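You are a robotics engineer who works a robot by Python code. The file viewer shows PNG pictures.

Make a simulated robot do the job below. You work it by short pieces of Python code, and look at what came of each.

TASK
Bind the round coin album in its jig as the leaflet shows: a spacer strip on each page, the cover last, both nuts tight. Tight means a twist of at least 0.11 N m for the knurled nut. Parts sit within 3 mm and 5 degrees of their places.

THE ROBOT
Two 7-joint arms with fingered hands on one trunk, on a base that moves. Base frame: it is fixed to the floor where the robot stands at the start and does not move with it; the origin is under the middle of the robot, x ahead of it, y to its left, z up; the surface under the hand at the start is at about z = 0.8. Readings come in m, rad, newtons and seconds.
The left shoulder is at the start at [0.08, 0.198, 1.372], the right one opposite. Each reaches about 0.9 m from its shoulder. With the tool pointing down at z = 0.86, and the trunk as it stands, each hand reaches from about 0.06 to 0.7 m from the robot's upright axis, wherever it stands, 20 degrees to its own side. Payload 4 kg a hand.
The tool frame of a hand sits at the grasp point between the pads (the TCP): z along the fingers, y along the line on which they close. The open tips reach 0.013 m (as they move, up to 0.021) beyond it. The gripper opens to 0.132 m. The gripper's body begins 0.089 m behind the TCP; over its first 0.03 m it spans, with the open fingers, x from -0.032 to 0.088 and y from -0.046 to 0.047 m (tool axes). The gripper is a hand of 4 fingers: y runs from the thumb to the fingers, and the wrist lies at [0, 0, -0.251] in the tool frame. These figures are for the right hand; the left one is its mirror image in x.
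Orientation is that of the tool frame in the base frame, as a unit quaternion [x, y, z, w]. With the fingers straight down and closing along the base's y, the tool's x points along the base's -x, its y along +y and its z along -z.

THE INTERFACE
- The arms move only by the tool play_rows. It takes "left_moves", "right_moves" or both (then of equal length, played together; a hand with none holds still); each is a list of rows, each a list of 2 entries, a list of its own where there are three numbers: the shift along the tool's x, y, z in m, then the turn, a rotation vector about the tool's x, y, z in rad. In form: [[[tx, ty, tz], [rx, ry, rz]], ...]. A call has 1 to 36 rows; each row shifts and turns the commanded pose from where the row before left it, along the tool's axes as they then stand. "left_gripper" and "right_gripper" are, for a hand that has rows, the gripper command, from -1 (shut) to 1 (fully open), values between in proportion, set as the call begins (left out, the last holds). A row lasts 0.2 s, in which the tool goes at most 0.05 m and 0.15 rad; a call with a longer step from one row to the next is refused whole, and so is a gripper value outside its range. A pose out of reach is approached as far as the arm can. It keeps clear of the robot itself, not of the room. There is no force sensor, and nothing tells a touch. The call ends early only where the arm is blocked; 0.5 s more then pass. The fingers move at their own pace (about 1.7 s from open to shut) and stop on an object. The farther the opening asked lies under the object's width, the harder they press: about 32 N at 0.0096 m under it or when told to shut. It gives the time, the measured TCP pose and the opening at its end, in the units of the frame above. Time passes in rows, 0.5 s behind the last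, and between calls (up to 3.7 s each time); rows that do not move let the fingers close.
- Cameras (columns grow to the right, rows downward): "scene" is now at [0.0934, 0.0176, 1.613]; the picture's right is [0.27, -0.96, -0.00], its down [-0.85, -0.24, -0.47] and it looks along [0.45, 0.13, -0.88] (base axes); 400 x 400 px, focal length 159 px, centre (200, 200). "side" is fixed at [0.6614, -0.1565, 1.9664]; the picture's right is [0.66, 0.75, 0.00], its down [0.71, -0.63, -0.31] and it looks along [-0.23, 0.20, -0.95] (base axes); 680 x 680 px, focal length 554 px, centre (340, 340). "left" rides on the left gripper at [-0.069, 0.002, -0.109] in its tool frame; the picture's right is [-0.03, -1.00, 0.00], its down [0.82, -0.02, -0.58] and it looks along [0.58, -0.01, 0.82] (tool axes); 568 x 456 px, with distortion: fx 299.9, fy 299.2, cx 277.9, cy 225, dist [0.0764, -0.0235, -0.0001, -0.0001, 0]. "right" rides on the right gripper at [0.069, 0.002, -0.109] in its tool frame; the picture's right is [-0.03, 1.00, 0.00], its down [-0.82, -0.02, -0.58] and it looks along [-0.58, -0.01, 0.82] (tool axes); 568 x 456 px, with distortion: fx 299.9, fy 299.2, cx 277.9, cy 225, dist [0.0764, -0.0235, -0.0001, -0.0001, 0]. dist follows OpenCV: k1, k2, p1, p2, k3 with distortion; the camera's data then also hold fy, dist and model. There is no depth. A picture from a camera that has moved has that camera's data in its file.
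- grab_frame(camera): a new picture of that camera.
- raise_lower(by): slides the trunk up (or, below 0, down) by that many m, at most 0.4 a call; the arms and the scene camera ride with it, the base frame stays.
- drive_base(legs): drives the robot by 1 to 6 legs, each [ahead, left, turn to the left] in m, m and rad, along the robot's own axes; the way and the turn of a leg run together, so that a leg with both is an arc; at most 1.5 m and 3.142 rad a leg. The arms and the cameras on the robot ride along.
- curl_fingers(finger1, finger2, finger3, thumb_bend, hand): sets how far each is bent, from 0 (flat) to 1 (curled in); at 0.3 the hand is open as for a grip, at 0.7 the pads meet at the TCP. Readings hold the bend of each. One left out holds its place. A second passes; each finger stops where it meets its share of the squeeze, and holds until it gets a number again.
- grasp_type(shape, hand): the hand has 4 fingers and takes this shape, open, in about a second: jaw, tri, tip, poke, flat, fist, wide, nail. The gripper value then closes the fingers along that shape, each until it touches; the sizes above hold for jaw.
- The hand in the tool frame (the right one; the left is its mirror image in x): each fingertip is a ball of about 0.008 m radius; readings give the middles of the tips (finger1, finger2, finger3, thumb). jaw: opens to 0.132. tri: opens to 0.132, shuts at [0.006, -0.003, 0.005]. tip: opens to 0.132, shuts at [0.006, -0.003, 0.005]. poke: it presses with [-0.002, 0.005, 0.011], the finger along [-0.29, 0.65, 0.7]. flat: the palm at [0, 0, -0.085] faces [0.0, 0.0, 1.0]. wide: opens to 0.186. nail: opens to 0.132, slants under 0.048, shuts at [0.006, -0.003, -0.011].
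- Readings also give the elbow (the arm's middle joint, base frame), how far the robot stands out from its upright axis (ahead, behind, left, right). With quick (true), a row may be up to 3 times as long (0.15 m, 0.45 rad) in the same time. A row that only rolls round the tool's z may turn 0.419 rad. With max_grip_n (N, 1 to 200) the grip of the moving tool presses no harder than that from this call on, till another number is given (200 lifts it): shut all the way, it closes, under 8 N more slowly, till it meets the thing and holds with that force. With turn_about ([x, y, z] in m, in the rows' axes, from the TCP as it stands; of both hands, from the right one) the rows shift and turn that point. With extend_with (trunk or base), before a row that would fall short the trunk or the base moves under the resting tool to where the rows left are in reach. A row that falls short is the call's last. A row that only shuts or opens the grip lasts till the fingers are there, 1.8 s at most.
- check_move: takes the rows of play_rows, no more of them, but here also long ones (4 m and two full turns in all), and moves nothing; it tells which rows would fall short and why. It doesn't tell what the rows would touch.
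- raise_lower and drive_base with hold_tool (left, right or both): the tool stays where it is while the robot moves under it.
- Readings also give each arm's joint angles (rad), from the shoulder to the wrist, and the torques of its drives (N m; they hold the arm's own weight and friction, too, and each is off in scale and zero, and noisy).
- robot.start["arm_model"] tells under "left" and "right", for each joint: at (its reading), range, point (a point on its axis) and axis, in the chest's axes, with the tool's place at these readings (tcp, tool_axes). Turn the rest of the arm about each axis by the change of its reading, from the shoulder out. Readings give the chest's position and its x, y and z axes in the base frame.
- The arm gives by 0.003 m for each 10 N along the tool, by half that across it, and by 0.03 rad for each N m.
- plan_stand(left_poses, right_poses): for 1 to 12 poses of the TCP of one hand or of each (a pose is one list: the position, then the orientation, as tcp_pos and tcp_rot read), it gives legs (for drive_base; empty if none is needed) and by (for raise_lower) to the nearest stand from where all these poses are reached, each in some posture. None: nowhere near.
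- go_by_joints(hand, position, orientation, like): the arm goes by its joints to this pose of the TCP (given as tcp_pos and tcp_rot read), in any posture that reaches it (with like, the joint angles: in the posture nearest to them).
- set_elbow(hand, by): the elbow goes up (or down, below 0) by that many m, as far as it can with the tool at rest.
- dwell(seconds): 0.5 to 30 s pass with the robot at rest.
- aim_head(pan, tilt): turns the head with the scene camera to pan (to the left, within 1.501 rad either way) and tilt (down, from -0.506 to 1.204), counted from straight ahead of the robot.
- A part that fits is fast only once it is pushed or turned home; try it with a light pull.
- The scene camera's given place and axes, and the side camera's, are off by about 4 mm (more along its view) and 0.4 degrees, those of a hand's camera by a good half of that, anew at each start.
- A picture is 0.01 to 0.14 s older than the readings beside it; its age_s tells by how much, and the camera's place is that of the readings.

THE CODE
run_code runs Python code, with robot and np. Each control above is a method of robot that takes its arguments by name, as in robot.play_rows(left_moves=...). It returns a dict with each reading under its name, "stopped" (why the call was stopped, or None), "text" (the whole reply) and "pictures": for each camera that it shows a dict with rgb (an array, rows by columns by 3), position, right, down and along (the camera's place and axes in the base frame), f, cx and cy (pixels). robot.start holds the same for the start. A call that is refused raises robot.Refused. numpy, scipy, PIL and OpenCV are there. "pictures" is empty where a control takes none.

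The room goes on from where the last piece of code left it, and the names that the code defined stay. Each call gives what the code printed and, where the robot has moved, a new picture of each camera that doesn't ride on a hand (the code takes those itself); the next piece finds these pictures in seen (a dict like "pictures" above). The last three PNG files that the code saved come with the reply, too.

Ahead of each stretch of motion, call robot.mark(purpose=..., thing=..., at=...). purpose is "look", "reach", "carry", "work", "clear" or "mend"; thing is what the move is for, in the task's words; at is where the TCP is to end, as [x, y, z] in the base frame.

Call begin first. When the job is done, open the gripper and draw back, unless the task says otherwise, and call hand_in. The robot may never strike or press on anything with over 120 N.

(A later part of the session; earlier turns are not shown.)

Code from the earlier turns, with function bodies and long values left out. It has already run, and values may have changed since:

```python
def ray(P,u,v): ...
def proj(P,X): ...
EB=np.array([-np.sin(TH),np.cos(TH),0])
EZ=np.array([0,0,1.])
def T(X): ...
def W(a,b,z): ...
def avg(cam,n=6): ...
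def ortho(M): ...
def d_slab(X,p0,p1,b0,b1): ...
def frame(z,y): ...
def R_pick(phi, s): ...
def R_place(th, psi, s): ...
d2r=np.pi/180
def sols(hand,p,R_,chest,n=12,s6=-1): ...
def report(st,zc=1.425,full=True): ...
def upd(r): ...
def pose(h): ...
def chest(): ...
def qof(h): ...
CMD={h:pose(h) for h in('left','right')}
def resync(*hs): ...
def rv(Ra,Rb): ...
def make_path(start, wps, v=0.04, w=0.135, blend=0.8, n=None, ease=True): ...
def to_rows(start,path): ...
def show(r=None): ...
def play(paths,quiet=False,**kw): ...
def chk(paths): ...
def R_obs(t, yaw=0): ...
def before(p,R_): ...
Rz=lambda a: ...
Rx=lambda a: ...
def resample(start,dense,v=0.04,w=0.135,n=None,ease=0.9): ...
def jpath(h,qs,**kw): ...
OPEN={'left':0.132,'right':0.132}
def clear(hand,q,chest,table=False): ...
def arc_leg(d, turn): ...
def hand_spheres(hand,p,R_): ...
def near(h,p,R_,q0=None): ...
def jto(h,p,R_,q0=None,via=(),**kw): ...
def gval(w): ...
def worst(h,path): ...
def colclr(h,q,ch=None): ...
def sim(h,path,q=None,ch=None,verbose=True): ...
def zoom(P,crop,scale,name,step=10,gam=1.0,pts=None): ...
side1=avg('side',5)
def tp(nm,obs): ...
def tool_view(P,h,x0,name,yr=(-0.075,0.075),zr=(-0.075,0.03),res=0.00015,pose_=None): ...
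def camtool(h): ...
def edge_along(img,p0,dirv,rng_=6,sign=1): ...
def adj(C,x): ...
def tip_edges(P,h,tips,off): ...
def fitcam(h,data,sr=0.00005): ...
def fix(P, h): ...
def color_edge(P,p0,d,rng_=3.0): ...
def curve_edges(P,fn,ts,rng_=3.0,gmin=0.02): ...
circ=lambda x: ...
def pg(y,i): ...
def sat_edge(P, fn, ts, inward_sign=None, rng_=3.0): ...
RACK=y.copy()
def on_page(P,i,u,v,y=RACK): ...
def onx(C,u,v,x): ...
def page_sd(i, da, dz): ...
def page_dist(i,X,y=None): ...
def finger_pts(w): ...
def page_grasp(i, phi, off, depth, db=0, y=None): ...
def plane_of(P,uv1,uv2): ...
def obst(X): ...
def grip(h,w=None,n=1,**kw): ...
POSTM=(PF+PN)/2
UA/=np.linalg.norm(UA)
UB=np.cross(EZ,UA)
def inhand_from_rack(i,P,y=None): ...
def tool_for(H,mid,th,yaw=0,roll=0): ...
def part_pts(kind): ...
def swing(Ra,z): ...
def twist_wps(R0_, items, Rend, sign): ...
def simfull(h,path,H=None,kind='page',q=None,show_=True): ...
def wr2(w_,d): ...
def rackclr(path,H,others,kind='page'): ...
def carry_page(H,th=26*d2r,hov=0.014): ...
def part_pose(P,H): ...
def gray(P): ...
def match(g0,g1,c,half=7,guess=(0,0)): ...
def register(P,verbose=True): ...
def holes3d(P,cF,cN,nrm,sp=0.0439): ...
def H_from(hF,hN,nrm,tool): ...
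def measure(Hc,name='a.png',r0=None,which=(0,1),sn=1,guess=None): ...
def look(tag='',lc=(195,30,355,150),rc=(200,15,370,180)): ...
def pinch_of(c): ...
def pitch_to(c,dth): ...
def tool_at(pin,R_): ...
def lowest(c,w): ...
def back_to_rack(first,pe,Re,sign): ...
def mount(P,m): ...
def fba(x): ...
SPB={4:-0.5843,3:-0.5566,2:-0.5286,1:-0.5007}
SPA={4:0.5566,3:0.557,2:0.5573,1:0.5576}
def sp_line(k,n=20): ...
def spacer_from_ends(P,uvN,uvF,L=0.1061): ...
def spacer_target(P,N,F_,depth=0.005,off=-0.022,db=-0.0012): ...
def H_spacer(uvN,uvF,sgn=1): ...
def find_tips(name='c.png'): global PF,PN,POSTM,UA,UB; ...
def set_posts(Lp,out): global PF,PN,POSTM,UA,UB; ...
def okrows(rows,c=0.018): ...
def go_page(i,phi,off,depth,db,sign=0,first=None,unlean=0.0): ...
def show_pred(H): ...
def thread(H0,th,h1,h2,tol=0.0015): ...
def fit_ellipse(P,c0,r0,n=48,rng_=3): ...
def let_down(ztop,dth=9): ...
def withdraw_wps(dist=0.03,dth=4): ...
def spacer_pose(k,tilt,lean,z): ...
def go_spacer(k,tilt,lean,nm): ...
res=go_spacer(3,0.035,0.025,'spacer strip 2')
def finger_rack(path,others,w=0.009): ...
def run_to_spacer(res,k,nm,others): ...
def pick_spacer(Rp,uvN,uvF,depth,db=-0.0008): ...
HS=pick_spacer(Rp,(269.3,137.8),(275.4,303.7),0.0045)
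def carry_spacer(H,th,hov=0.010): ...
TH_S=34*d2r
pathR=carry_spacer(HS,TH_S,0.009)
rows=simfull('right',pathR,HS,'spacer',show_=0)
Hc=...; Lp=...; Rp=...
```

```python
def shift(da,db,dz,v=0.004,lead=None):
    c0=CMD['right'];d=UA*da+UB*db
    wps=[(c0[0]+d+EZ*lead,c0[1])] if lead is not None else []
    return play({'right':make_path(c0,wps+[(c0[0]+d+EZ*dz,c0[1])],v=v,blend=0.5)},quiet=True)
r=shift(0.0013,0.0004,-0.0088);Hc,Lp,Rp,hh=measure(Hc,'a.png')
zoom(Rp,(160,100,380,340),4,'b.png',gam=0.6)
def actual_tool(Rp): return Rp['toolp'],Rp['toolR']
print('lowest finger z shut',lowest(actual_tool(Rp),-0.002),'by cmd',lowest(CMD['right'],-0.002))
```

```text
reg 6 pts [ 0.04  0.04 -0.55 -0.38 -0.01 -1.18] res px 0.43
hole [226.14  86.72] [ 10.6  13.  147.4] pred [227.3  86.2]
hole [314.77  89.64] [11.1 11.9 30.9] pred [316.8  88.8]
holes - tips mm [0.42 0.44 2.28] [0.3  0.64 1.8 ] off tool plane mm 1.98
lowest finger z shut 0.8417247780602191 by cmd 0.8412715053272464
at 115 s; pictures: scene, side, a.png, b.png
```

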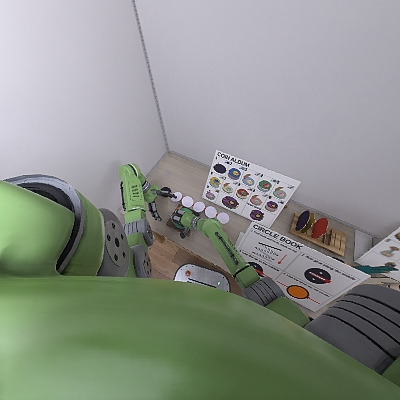

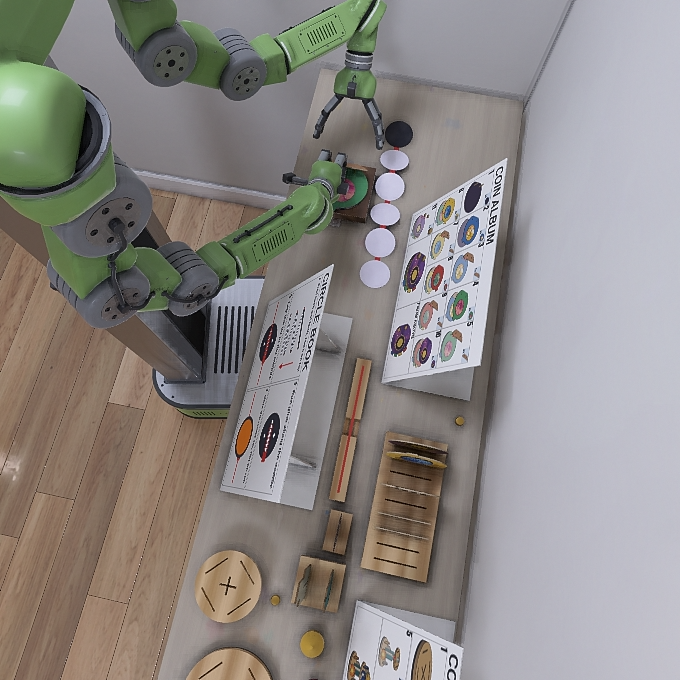

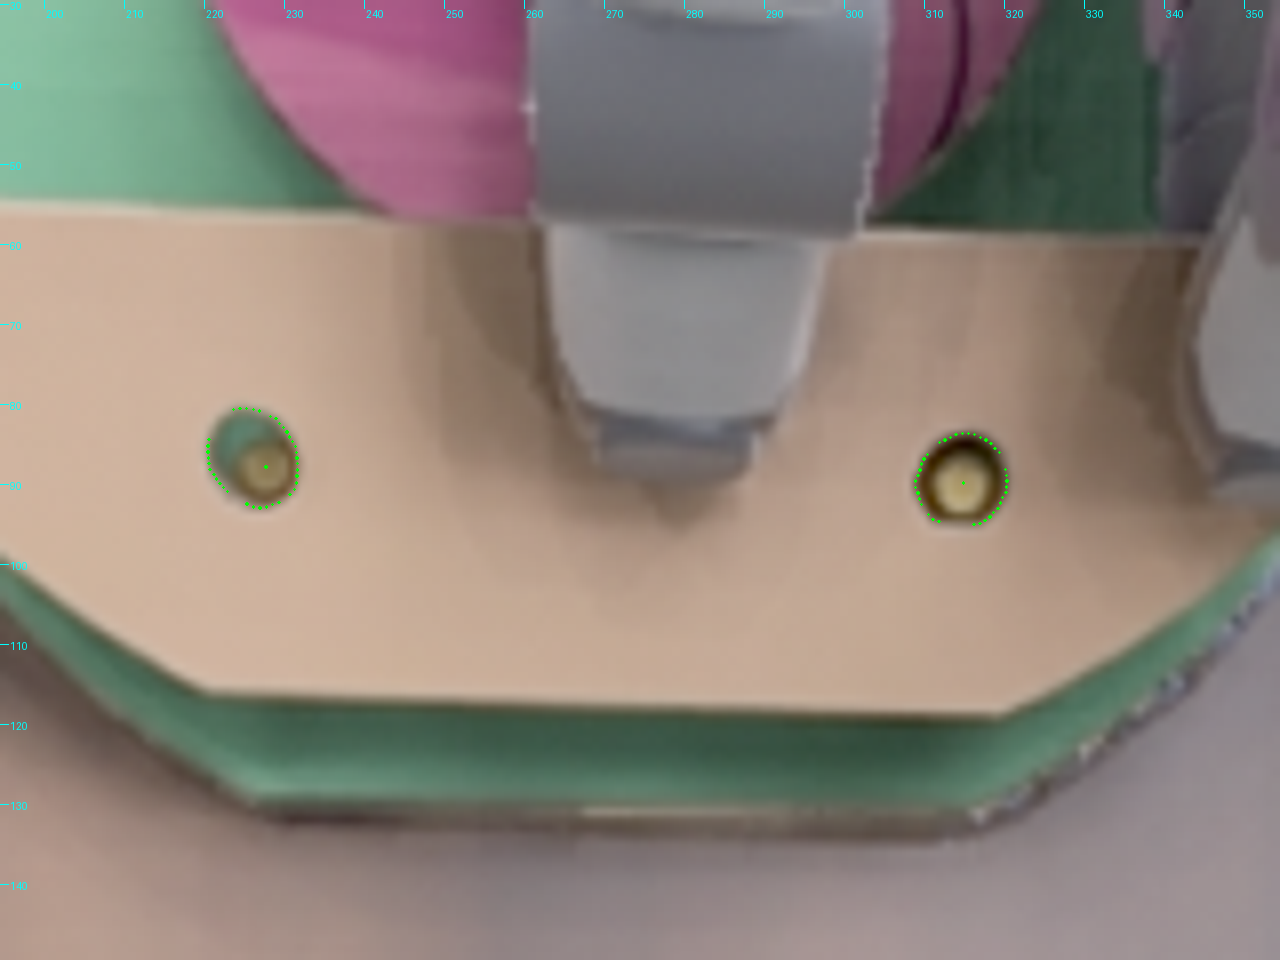

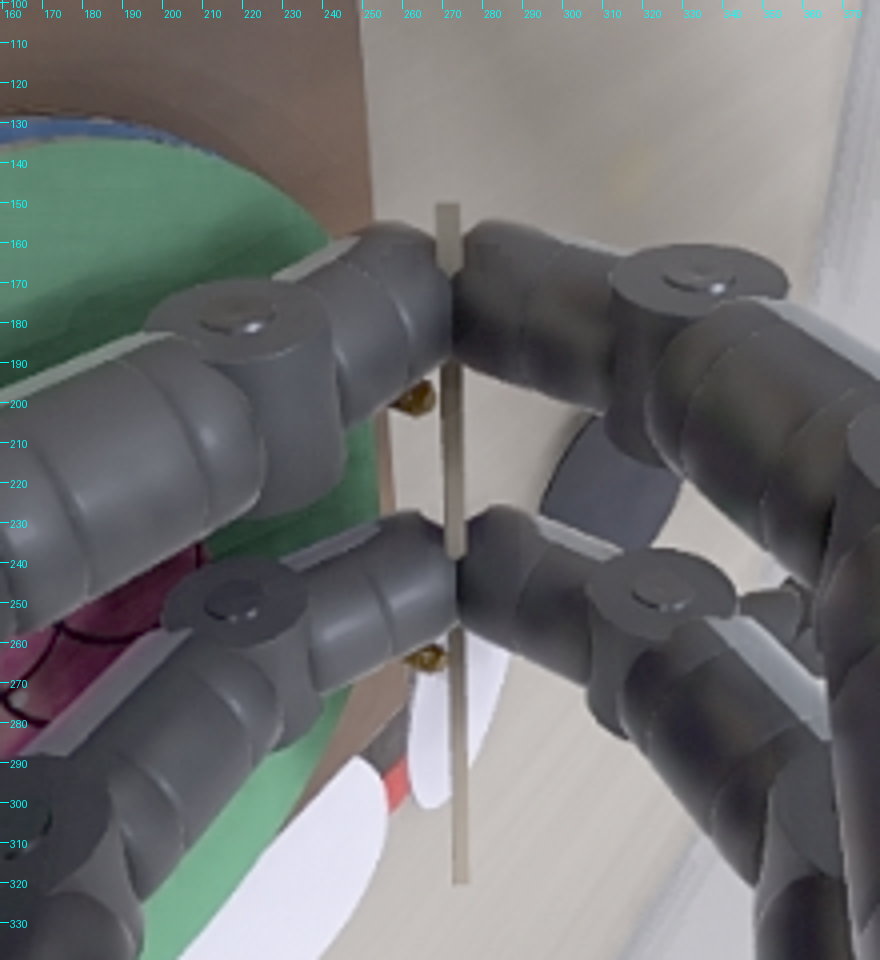

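```python
import inspect
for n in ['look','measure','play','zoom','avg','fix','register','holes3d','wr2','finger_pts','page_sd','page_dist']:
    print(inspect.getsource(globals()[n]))
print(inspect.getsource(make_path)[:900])
Lp,Rp=look(rc=(160,100,380,340))
```

```text
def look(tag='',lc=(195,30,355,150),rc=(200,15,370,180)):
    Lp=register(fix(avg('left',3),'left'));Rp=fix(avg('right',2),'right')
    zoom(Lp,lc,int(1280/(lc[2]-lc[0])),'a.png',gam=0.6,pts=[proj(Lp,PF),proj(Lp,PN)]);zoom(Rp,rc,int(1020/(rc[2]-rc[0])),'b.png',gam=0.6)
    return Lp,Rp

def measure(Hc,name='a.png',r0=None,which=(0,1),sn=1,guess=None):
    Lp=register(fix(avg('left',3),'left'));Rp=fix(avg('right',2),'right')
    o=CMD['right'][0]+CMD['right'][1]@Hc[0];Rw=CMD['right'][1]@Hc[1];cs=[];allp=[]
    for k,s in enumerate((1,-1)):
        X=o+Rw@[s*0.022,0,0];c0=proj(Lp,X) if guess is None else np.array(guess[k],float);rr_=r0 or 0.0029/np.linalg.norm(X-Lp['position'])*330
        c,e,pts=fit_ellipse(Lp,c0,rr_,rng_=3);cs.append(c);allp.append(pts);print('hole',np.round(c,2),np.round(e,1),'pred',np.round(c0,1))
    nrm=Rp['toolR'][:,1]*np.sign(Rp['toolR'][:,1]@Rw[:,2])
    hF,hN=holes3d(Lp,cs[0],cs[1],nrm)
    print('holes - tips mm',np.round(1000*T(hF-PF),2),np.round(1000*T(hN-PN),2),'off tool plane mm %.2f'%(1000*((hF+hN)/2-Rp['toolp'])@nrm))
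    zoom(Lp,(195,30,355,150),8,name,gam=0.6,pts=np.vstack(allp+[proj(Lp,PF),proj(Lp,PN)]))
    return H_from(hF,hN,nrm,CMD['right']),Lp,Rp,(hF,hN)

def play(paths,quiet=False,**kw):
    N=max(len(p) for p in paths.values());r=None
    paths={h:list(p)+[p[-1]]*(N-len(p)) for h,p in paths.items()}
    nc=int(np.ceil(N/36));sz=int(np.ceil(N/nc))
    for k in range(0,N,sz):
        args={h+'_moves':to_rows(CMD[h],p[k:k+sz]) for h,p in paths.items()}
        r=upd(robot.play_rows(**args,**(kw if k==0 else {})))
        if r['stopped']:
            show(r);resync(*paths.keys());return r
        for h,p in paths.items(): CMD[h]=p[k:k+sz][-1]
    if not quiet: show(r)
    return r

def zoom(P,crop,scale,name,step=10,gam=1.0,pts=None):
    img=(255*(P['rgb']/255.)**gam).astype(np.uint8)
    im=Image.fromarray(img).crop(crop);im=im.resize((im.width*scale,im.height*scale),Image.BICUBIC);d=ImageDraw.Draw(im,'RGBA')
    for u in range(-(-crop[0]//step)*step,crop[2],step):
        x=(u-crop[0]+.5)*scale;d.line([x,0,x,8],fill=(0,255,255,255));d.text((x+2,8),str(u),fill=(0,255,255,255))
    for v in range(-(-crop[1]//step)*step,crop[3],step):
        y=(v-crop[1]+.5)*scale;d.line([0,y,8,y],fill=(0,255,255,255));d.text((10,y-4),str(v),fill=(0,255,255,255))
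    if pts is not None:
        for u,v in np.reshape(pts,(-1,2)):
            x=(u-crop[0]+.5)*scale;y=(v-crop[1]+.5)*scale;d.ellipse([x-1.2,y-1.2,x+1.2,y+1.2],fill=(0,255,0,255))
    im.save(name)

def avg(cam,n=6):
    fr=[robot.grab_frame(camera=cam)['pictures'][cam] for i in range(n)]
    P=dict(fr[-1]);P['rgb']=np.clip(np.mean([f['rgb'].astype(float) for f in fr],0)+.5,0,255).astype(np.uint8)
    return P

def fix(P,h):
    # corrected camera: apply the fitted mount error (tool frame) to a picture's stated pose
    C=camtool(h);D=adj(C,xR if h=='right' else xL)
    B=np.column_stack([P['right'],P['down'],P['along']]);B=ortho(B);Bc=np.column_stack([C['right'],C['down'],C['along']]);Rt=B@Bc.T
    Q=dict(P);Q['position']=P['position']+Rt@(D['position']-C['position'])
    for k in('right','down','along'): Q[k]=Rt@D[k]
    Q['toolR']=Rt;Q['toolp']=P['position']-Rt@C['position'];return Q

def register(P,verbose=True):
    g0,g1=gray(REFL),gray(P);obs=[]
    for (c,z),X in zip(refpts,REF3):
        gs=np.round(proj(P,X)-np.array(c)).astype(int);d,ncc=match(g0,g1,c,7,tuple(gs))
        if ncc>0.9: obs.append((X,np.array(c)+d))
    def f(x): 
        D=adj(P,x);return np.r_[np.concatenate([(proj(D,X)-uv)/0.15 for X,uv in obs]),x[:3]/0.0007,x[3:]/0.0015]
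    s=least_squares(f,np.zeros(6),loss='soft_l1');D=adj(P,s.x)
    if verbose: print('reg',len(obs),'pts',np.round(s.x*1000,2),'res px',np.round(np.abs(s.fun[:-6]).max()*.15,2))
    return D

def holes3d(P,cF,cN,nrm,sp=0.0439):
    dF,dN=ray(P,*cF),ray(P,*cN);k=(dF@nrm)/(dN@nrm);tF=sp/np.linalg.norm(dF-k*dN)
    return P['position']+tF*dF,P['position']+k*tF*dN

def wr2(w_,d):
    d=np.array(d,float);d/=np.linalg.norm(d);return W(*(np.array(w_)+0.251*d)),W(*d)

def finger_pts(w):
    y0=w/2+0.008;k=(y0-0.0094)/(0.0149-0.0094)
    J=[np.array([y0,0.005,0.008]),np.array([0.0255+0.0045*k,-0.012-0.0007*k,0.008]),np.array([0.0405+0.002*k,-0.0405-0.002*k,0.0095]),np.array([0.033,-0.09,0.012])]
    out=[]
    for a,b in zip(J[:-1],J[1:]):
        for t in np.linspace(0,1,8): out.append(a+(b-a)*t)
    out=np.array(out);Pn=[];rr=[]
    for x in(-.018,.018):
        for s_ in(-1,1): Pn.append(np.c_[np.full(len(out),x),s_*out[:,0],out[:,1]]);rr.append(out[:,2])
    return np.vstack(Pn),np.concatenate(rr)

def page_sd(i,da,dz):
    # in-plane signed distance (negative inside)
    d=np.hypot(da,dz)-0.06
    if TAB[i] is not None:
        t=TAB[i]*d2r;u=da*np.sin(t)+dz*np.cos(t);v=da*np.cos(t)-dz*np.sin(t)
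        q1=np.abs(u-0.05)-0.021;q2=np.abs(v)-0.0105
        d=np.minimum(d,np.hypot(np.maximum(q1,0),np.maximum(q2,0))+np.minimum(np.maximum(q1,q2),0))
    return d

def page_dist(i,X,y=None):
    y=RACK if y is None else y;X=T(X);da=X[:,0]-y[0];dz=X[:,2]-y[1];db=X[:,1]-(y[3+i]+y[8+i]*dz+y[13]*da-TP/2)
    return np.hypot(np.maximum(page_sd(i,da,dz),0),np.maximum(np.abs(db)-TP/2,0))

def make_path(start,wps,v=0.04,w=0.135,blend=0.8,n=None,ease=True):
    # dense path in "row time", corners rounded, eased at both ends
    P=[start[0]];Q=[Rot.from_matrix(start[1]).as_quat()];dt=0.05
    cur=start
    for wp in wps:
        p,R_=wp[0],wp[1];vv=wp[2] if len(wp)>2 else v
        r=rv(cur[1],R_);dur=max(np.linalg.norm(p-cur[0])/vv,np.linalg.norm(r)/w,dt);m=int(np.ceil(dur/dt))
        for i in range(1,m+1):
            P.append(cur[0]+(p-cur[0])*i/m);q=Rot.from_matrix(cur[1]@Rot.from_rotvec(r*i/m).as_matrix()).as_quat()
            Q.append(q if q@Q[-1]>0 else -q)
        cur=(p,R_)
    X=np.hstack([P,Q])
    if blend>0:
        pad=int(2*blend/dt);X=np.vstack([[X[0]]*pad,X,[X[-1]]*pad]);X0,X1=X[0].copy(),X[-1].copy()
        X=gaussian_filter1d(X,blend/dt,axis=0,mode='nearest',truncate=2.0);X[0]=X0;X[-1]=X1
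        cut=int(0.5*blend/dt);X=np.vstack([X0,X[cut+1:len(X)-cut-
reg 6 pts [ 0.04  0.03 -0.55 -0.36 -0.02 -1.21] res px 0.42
at 115 s; pictures: a.png, b.png
```

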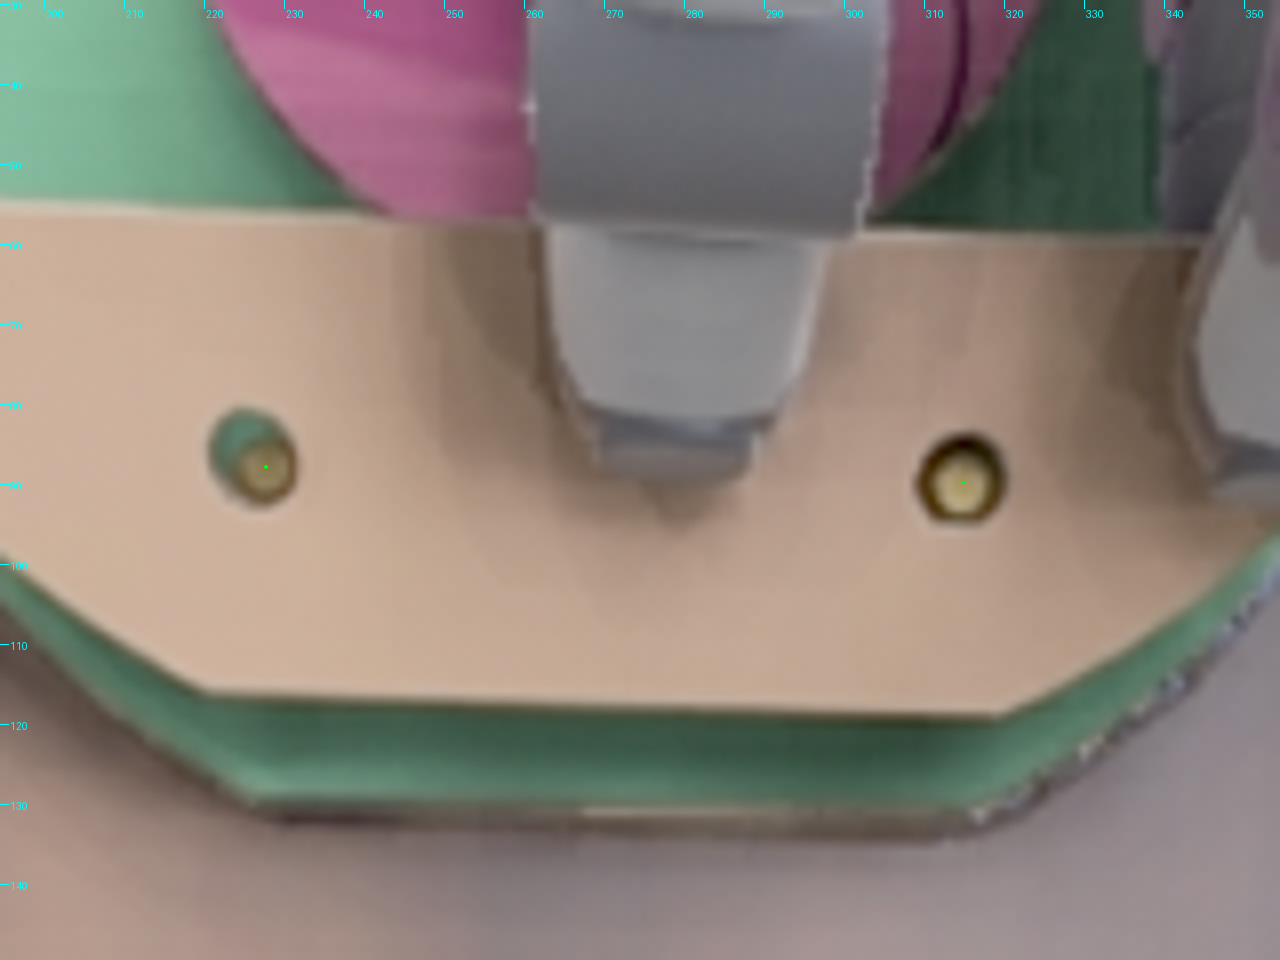

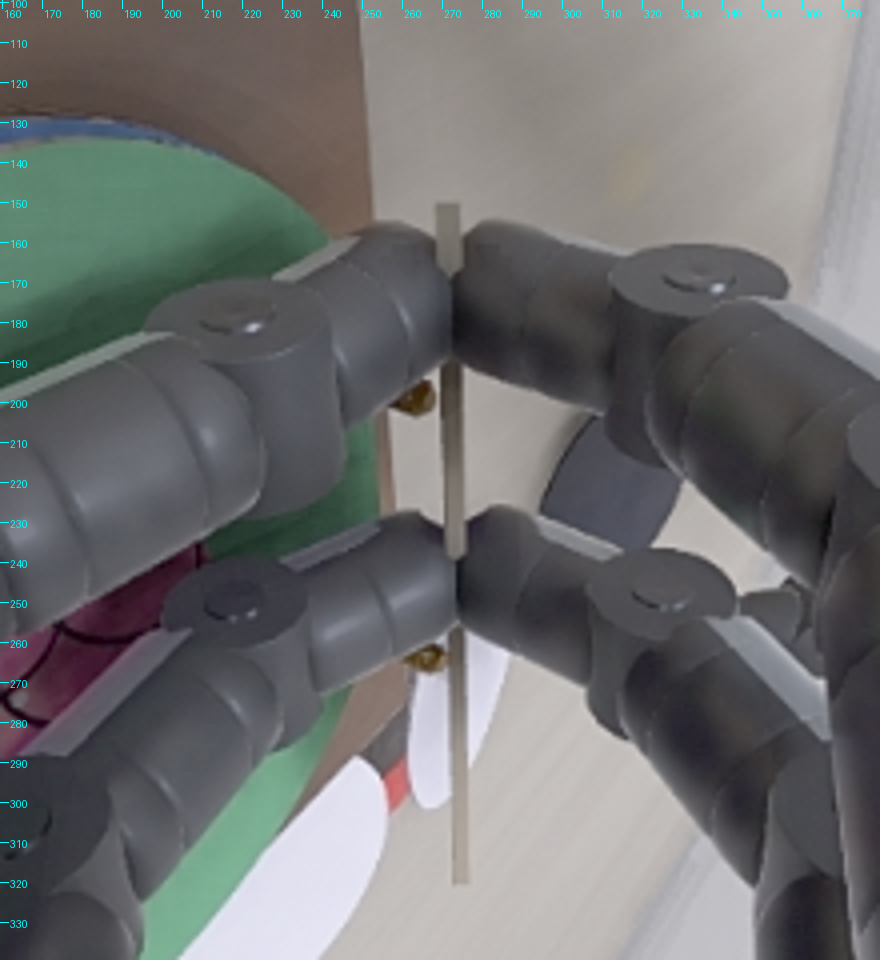

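```python
robot.mark(purpose='carry',thing='spacer strip',at=[float(x) for x in CMD['right'][0]-EZ*0.0062])
r=shift(-0.0003,-0.0002,-0.0062)
print(r['stopped'])
Lp,Rp=look(rc=(160,100,380,340))
print('tool-cmd',1000*T(Rp['toolp']-CMD['right'][0]), lowest(CMD['right'],0.003))
```

```text
None
reg 6 pts [ 0.01  0.01 -0.26  0.2  -0.31 -1.72] res px 0.42
tool-cmd [0.0787 1.0358 1.5135] 0.8335535600292967
at 116 s; pictures: scene, side, a.png, b.png
```

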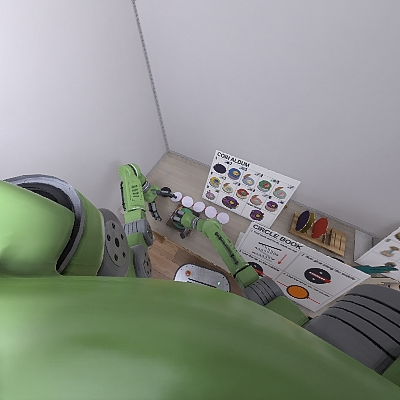

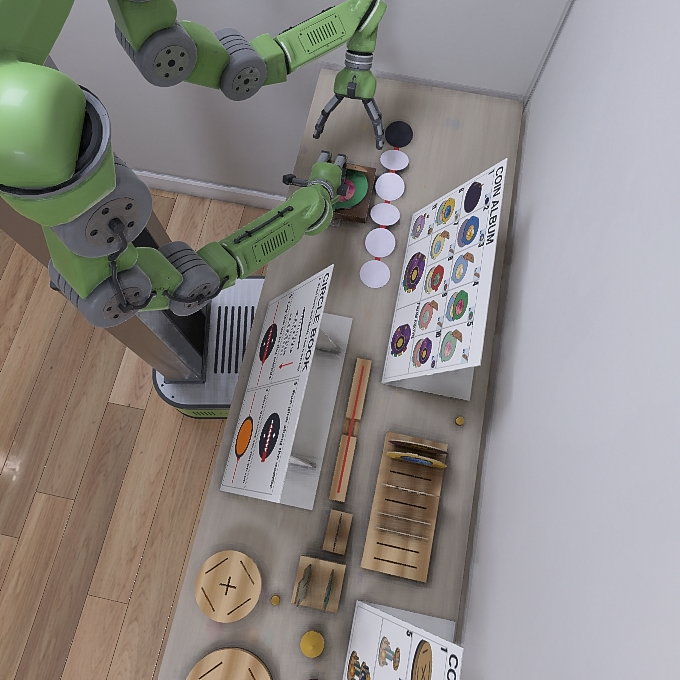

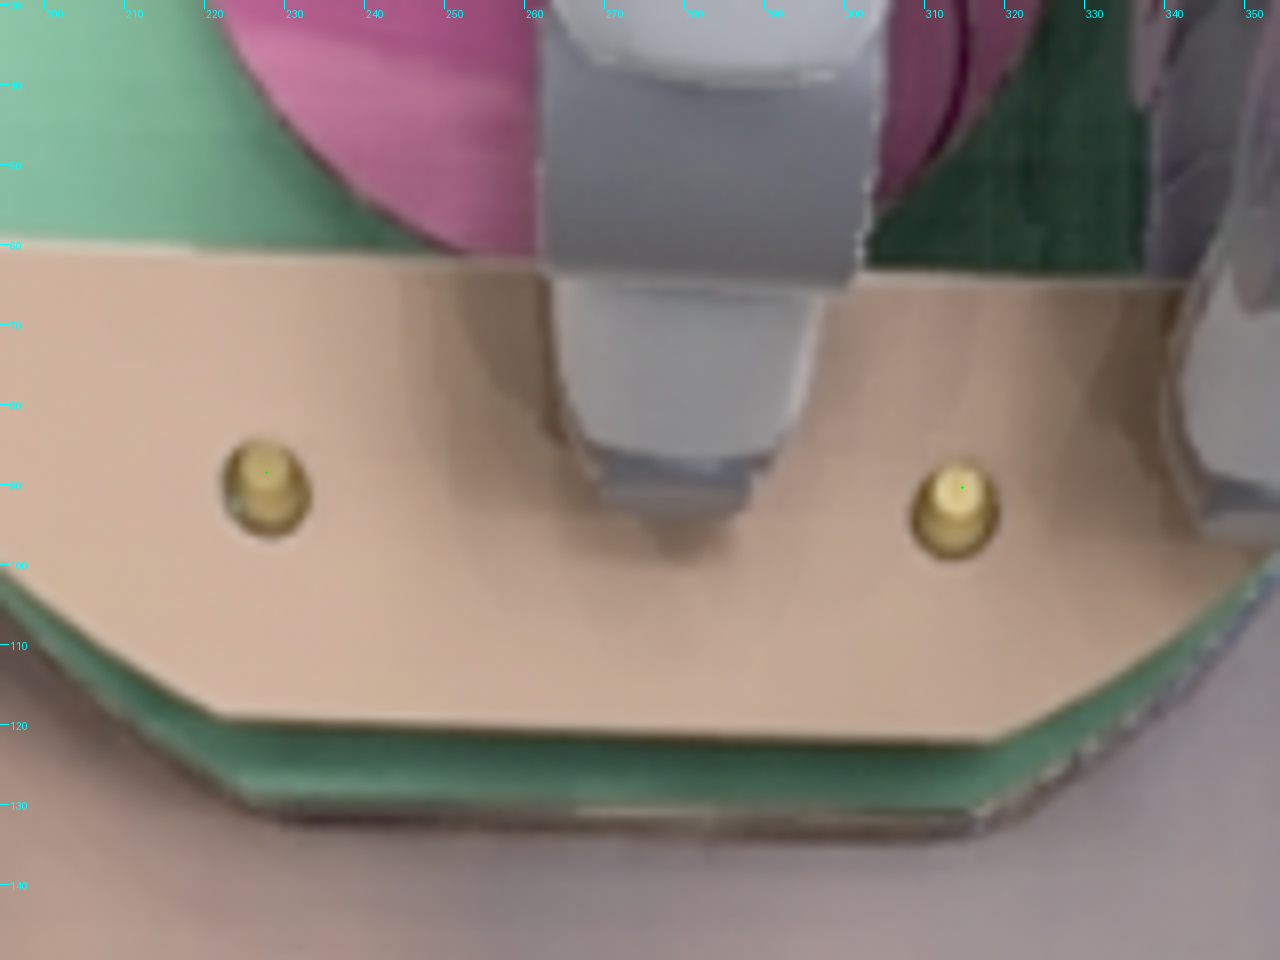

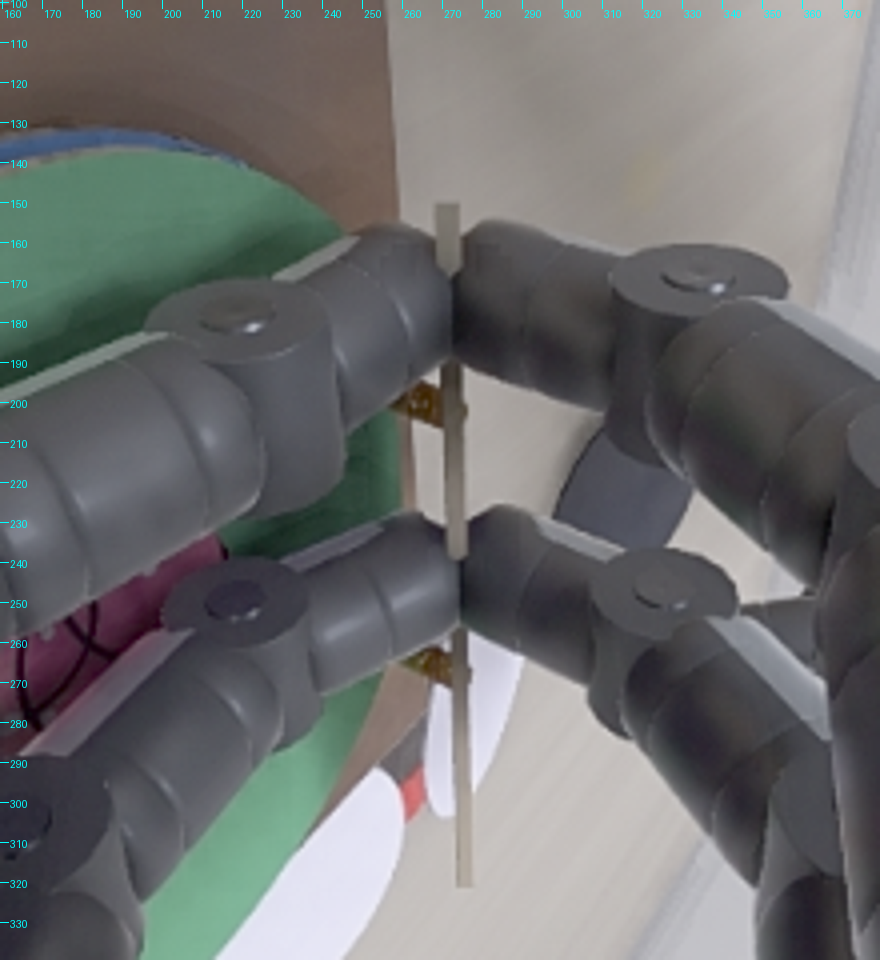

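```python
sd_=avg('side',8)
tt_=np.linspace(-1.5,1.5,25)
Y2=RACK.copy();Y2[4]=-0.386;Y2[9]=0.04
pts_=[proj(sd_,pg(Y2,i)(t)) for i in (0,1,3) for t in tt_]
zoom(sd_,(375,420,465,510),12,'a.png',gam=0.8,pts=pts_)
zoom(side1,(375,420,465,510),12,'b.png',gam=0.8,pts=[proj(sd_,pg(RACK,i)(t)) for i in (0,1,3) for t in tt_])
```

```text
at 116 s; pictures: a.png, b.png
```

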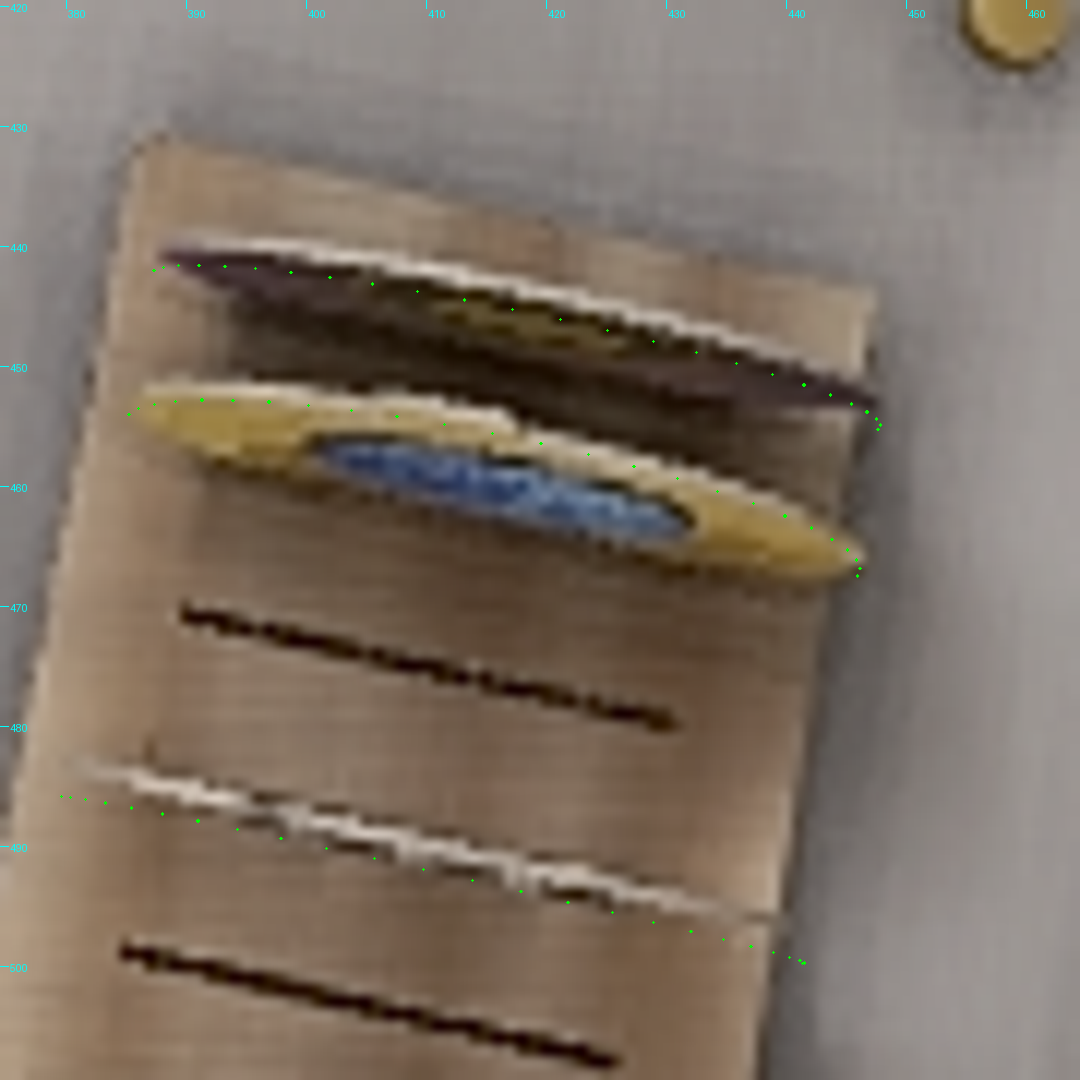

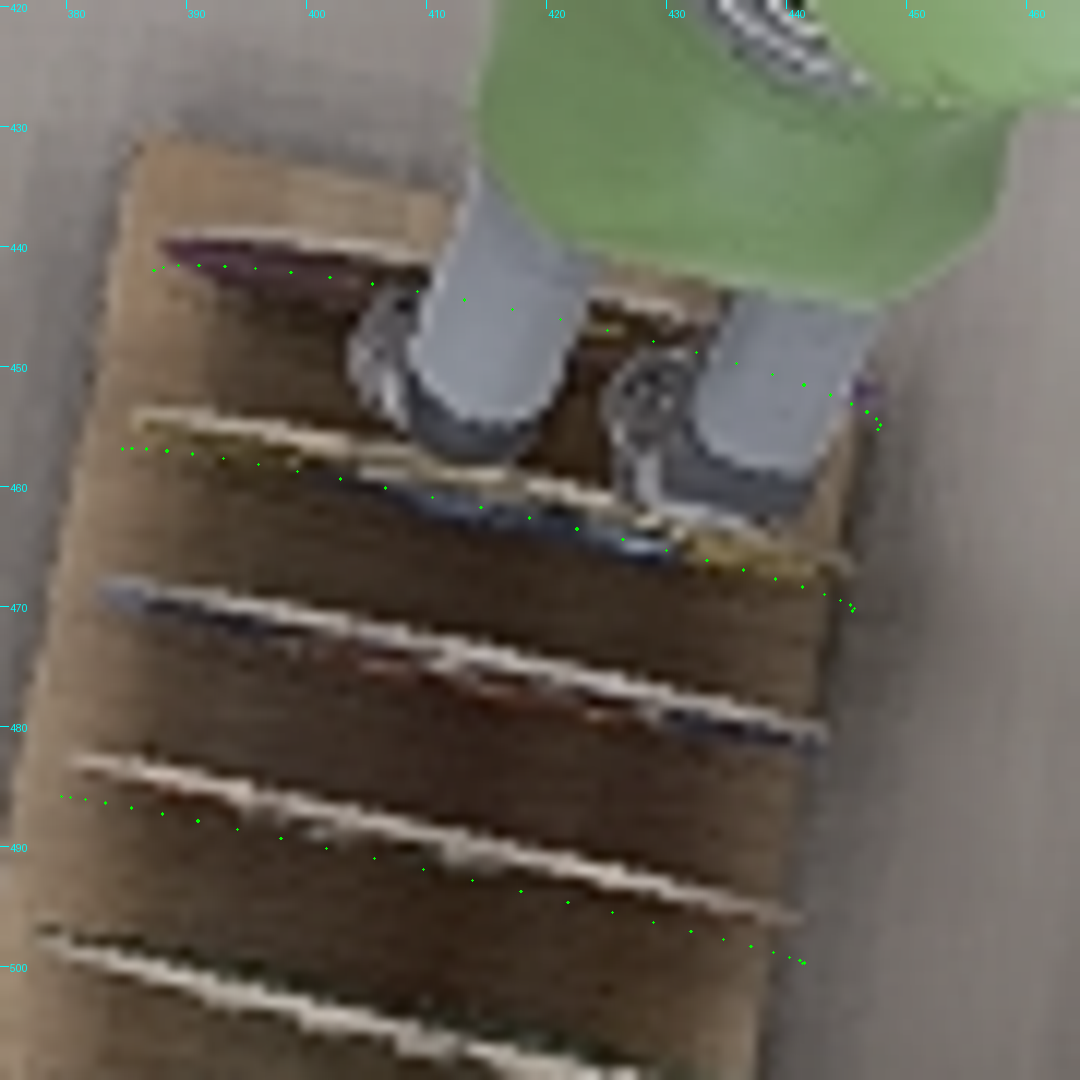

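```python
RACK0=RACK.copy();RACK[4]=-0.3876;RACK[9]=0.003
c0=CMD['right'];yv=c0[1][:,1];zv=c0[1][:,2];print(T(yv),T(zv))
c1=(c0[0]+yv*0.004,c0[1]);dirw=-(zv*0.7+UB*0.3);dirw/=np.linalg.norm(dirw)
c2=(c1[0]+dirw*0.012,c0[1]);c3=(c2[0]-zv*0.03,c0[1])
robot.mark(purpose='clear',thing='spacer strip',at=[float(x) for x in c3[0]])
path=[c0]+make_path(c0,[c1],v=0.003,blend=0.4)+[c1]+make_path(c1,[c2+(0.004,),c3+(0.015,)],blend=0.6)
r=play({'right':path},right_gripper=gval(0.012));OPEN['right']=0.012
Lp,Rp=look(lc=(150,0,400,170),rc=(100,100,380,340))
```

```text
[-0.0025  0.5592  0.829 ] [ 0.0318  0.8287 -0.5588]
left tab [0.2853 0.3127 0.8818] err mm [-0.   2.3  0.1] mrad [-1. -0.  1.] w 0.1323 q [ 0.6  -0.06  0.65  0.96  2.52  2.59  1.37] clr (0.077, 'wallL', 31)
right tab [0.2651 0.2024 0.8828] err mm [ 0.1 -2.   1.4] mrad [ 3. -2. -2.] w 0.0136 q [-0.7  -0.51  0.8   1.07  1.08 -0.79 -0.95] clr (0.05, 'circ', 30)
t 119.2 chest [-0.0417 -0.058   1.4203]
reg 6 pts [ 0.11  0.02 -0.09  0.21 -0.06 -1.96] res px 0.21
at 119 s; pictures: scene, side, a.png, b.png
```

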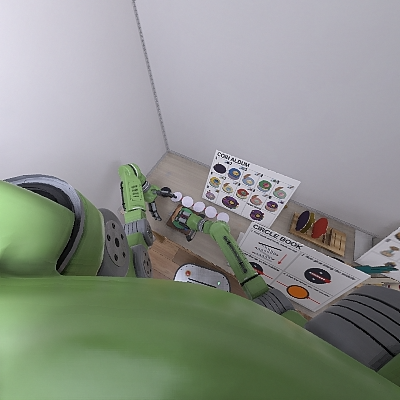

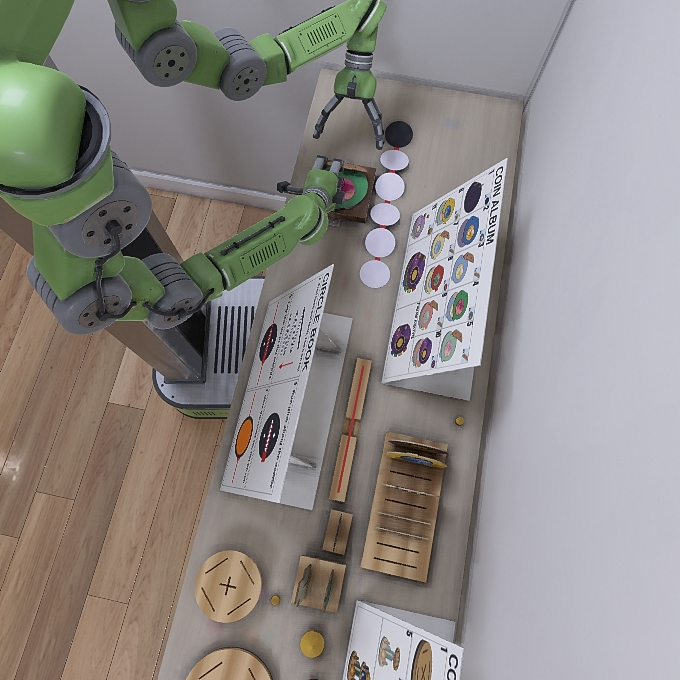

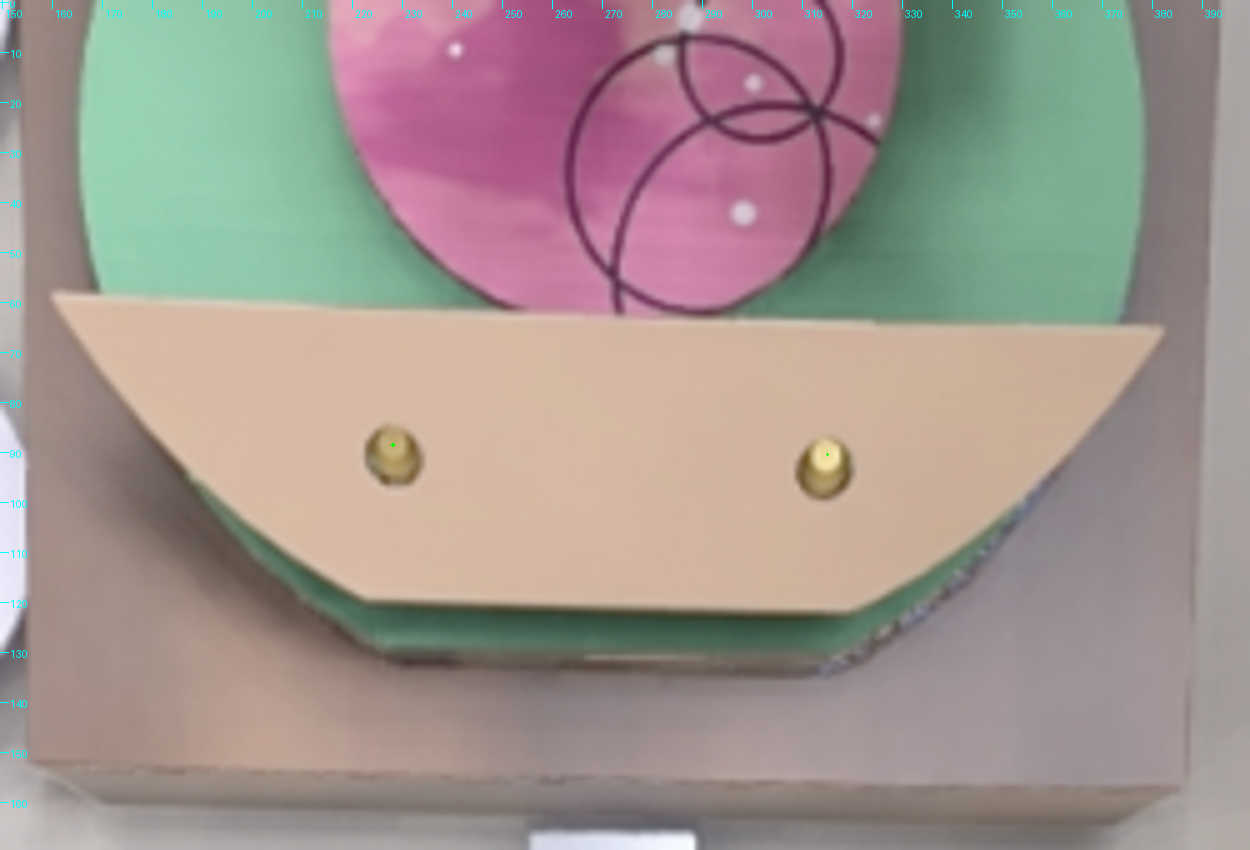

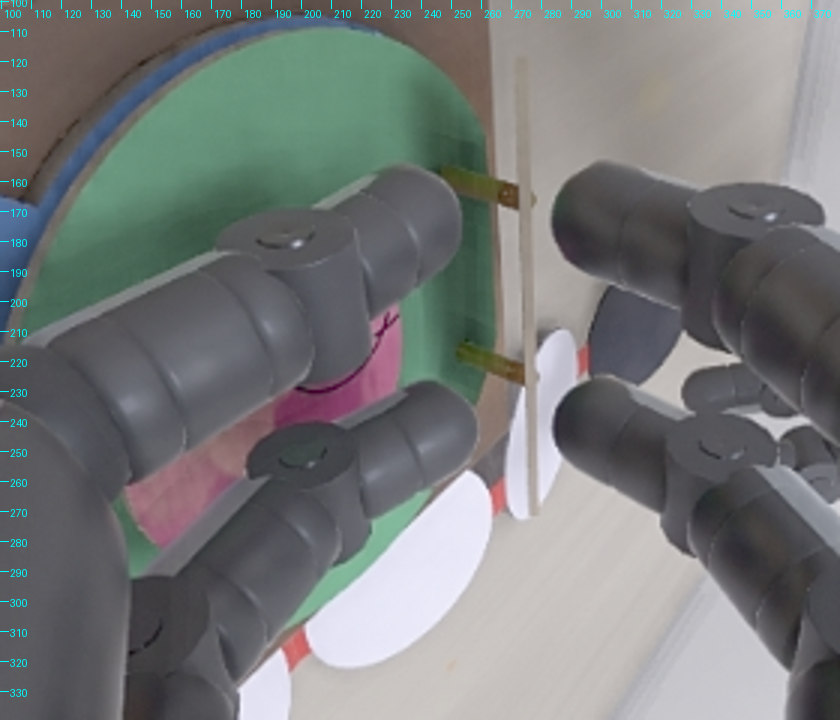

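```python
N_,F_=None,None
dA,dB=ray(Lp,160,58.2),ray(Lp,382.5,65);k_=dA[2]/dB[2];t_=0.1061/np.linalg.norm(dA-k_*dB)
print(T(Lp['position']+t_*dA),T(Lp['position']+k_*t_*dB),T(POSTM))
c0=CMD['right'];tipl=c0[1]@np.array([0,-0.0148,0.005]);a_now=T(c0[0]+tipl)[0]
def tipat(b,z,a=a_now): return W(a,b,z)-tipl,c0[1]
bE=T(POSTM)[1]-0.0125
wps=[tipat(bE-0.016,0.8735)+(0.012,),tipat(bE,0.8725)+(0.008,),tipat(bE-0.001,0.858)+(0.004,)]
robot.mark(purpose='mend',thing='spacer strip',at=[float(x) for x in wps[-1][0]])
path=make_path(c0,wps,blend=0.5);print(len(path),lowest(path[-1],0.0136))
r=play({'right':path})
Lp,Rp=look(lc=(150,0,400,170),rc=(100,100,380,340))
```

```text
[0.3404 0.2401 0.8623] [0.2343 0.2404 0.8623] [0.2874 0.2501 0.856 ]
10 0.846994337574668
left tab [0.2852 0.3128 0.8818] err mm [-0.1  2.4  0.1] mrad [-1. -0.  1.] w 0.1323 q [ 0.6  -0.06  0.65  0.96  2.52  2.59  1.36] clr (0.078, 'wallL', 31)
right tab [0.2651 0.2403 0.8761] err mm [ 0.1 -0.4  3. ] mrad [ 1. -2. -3.] w 0.0137 q [-0.78 -0.38  0.76  0.96  1.03 -0.72 -0.92] clr (0.069, 'circ', 29)
t 121.3 chest [-0.0415 -0.0577  1.4203]
reg 6 pts [ 0.1   0.02 -0.34 -0.2   0.41 -1.22] res px 0.33
at 121 s; pictures: scene, side, a.png, b.png
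```

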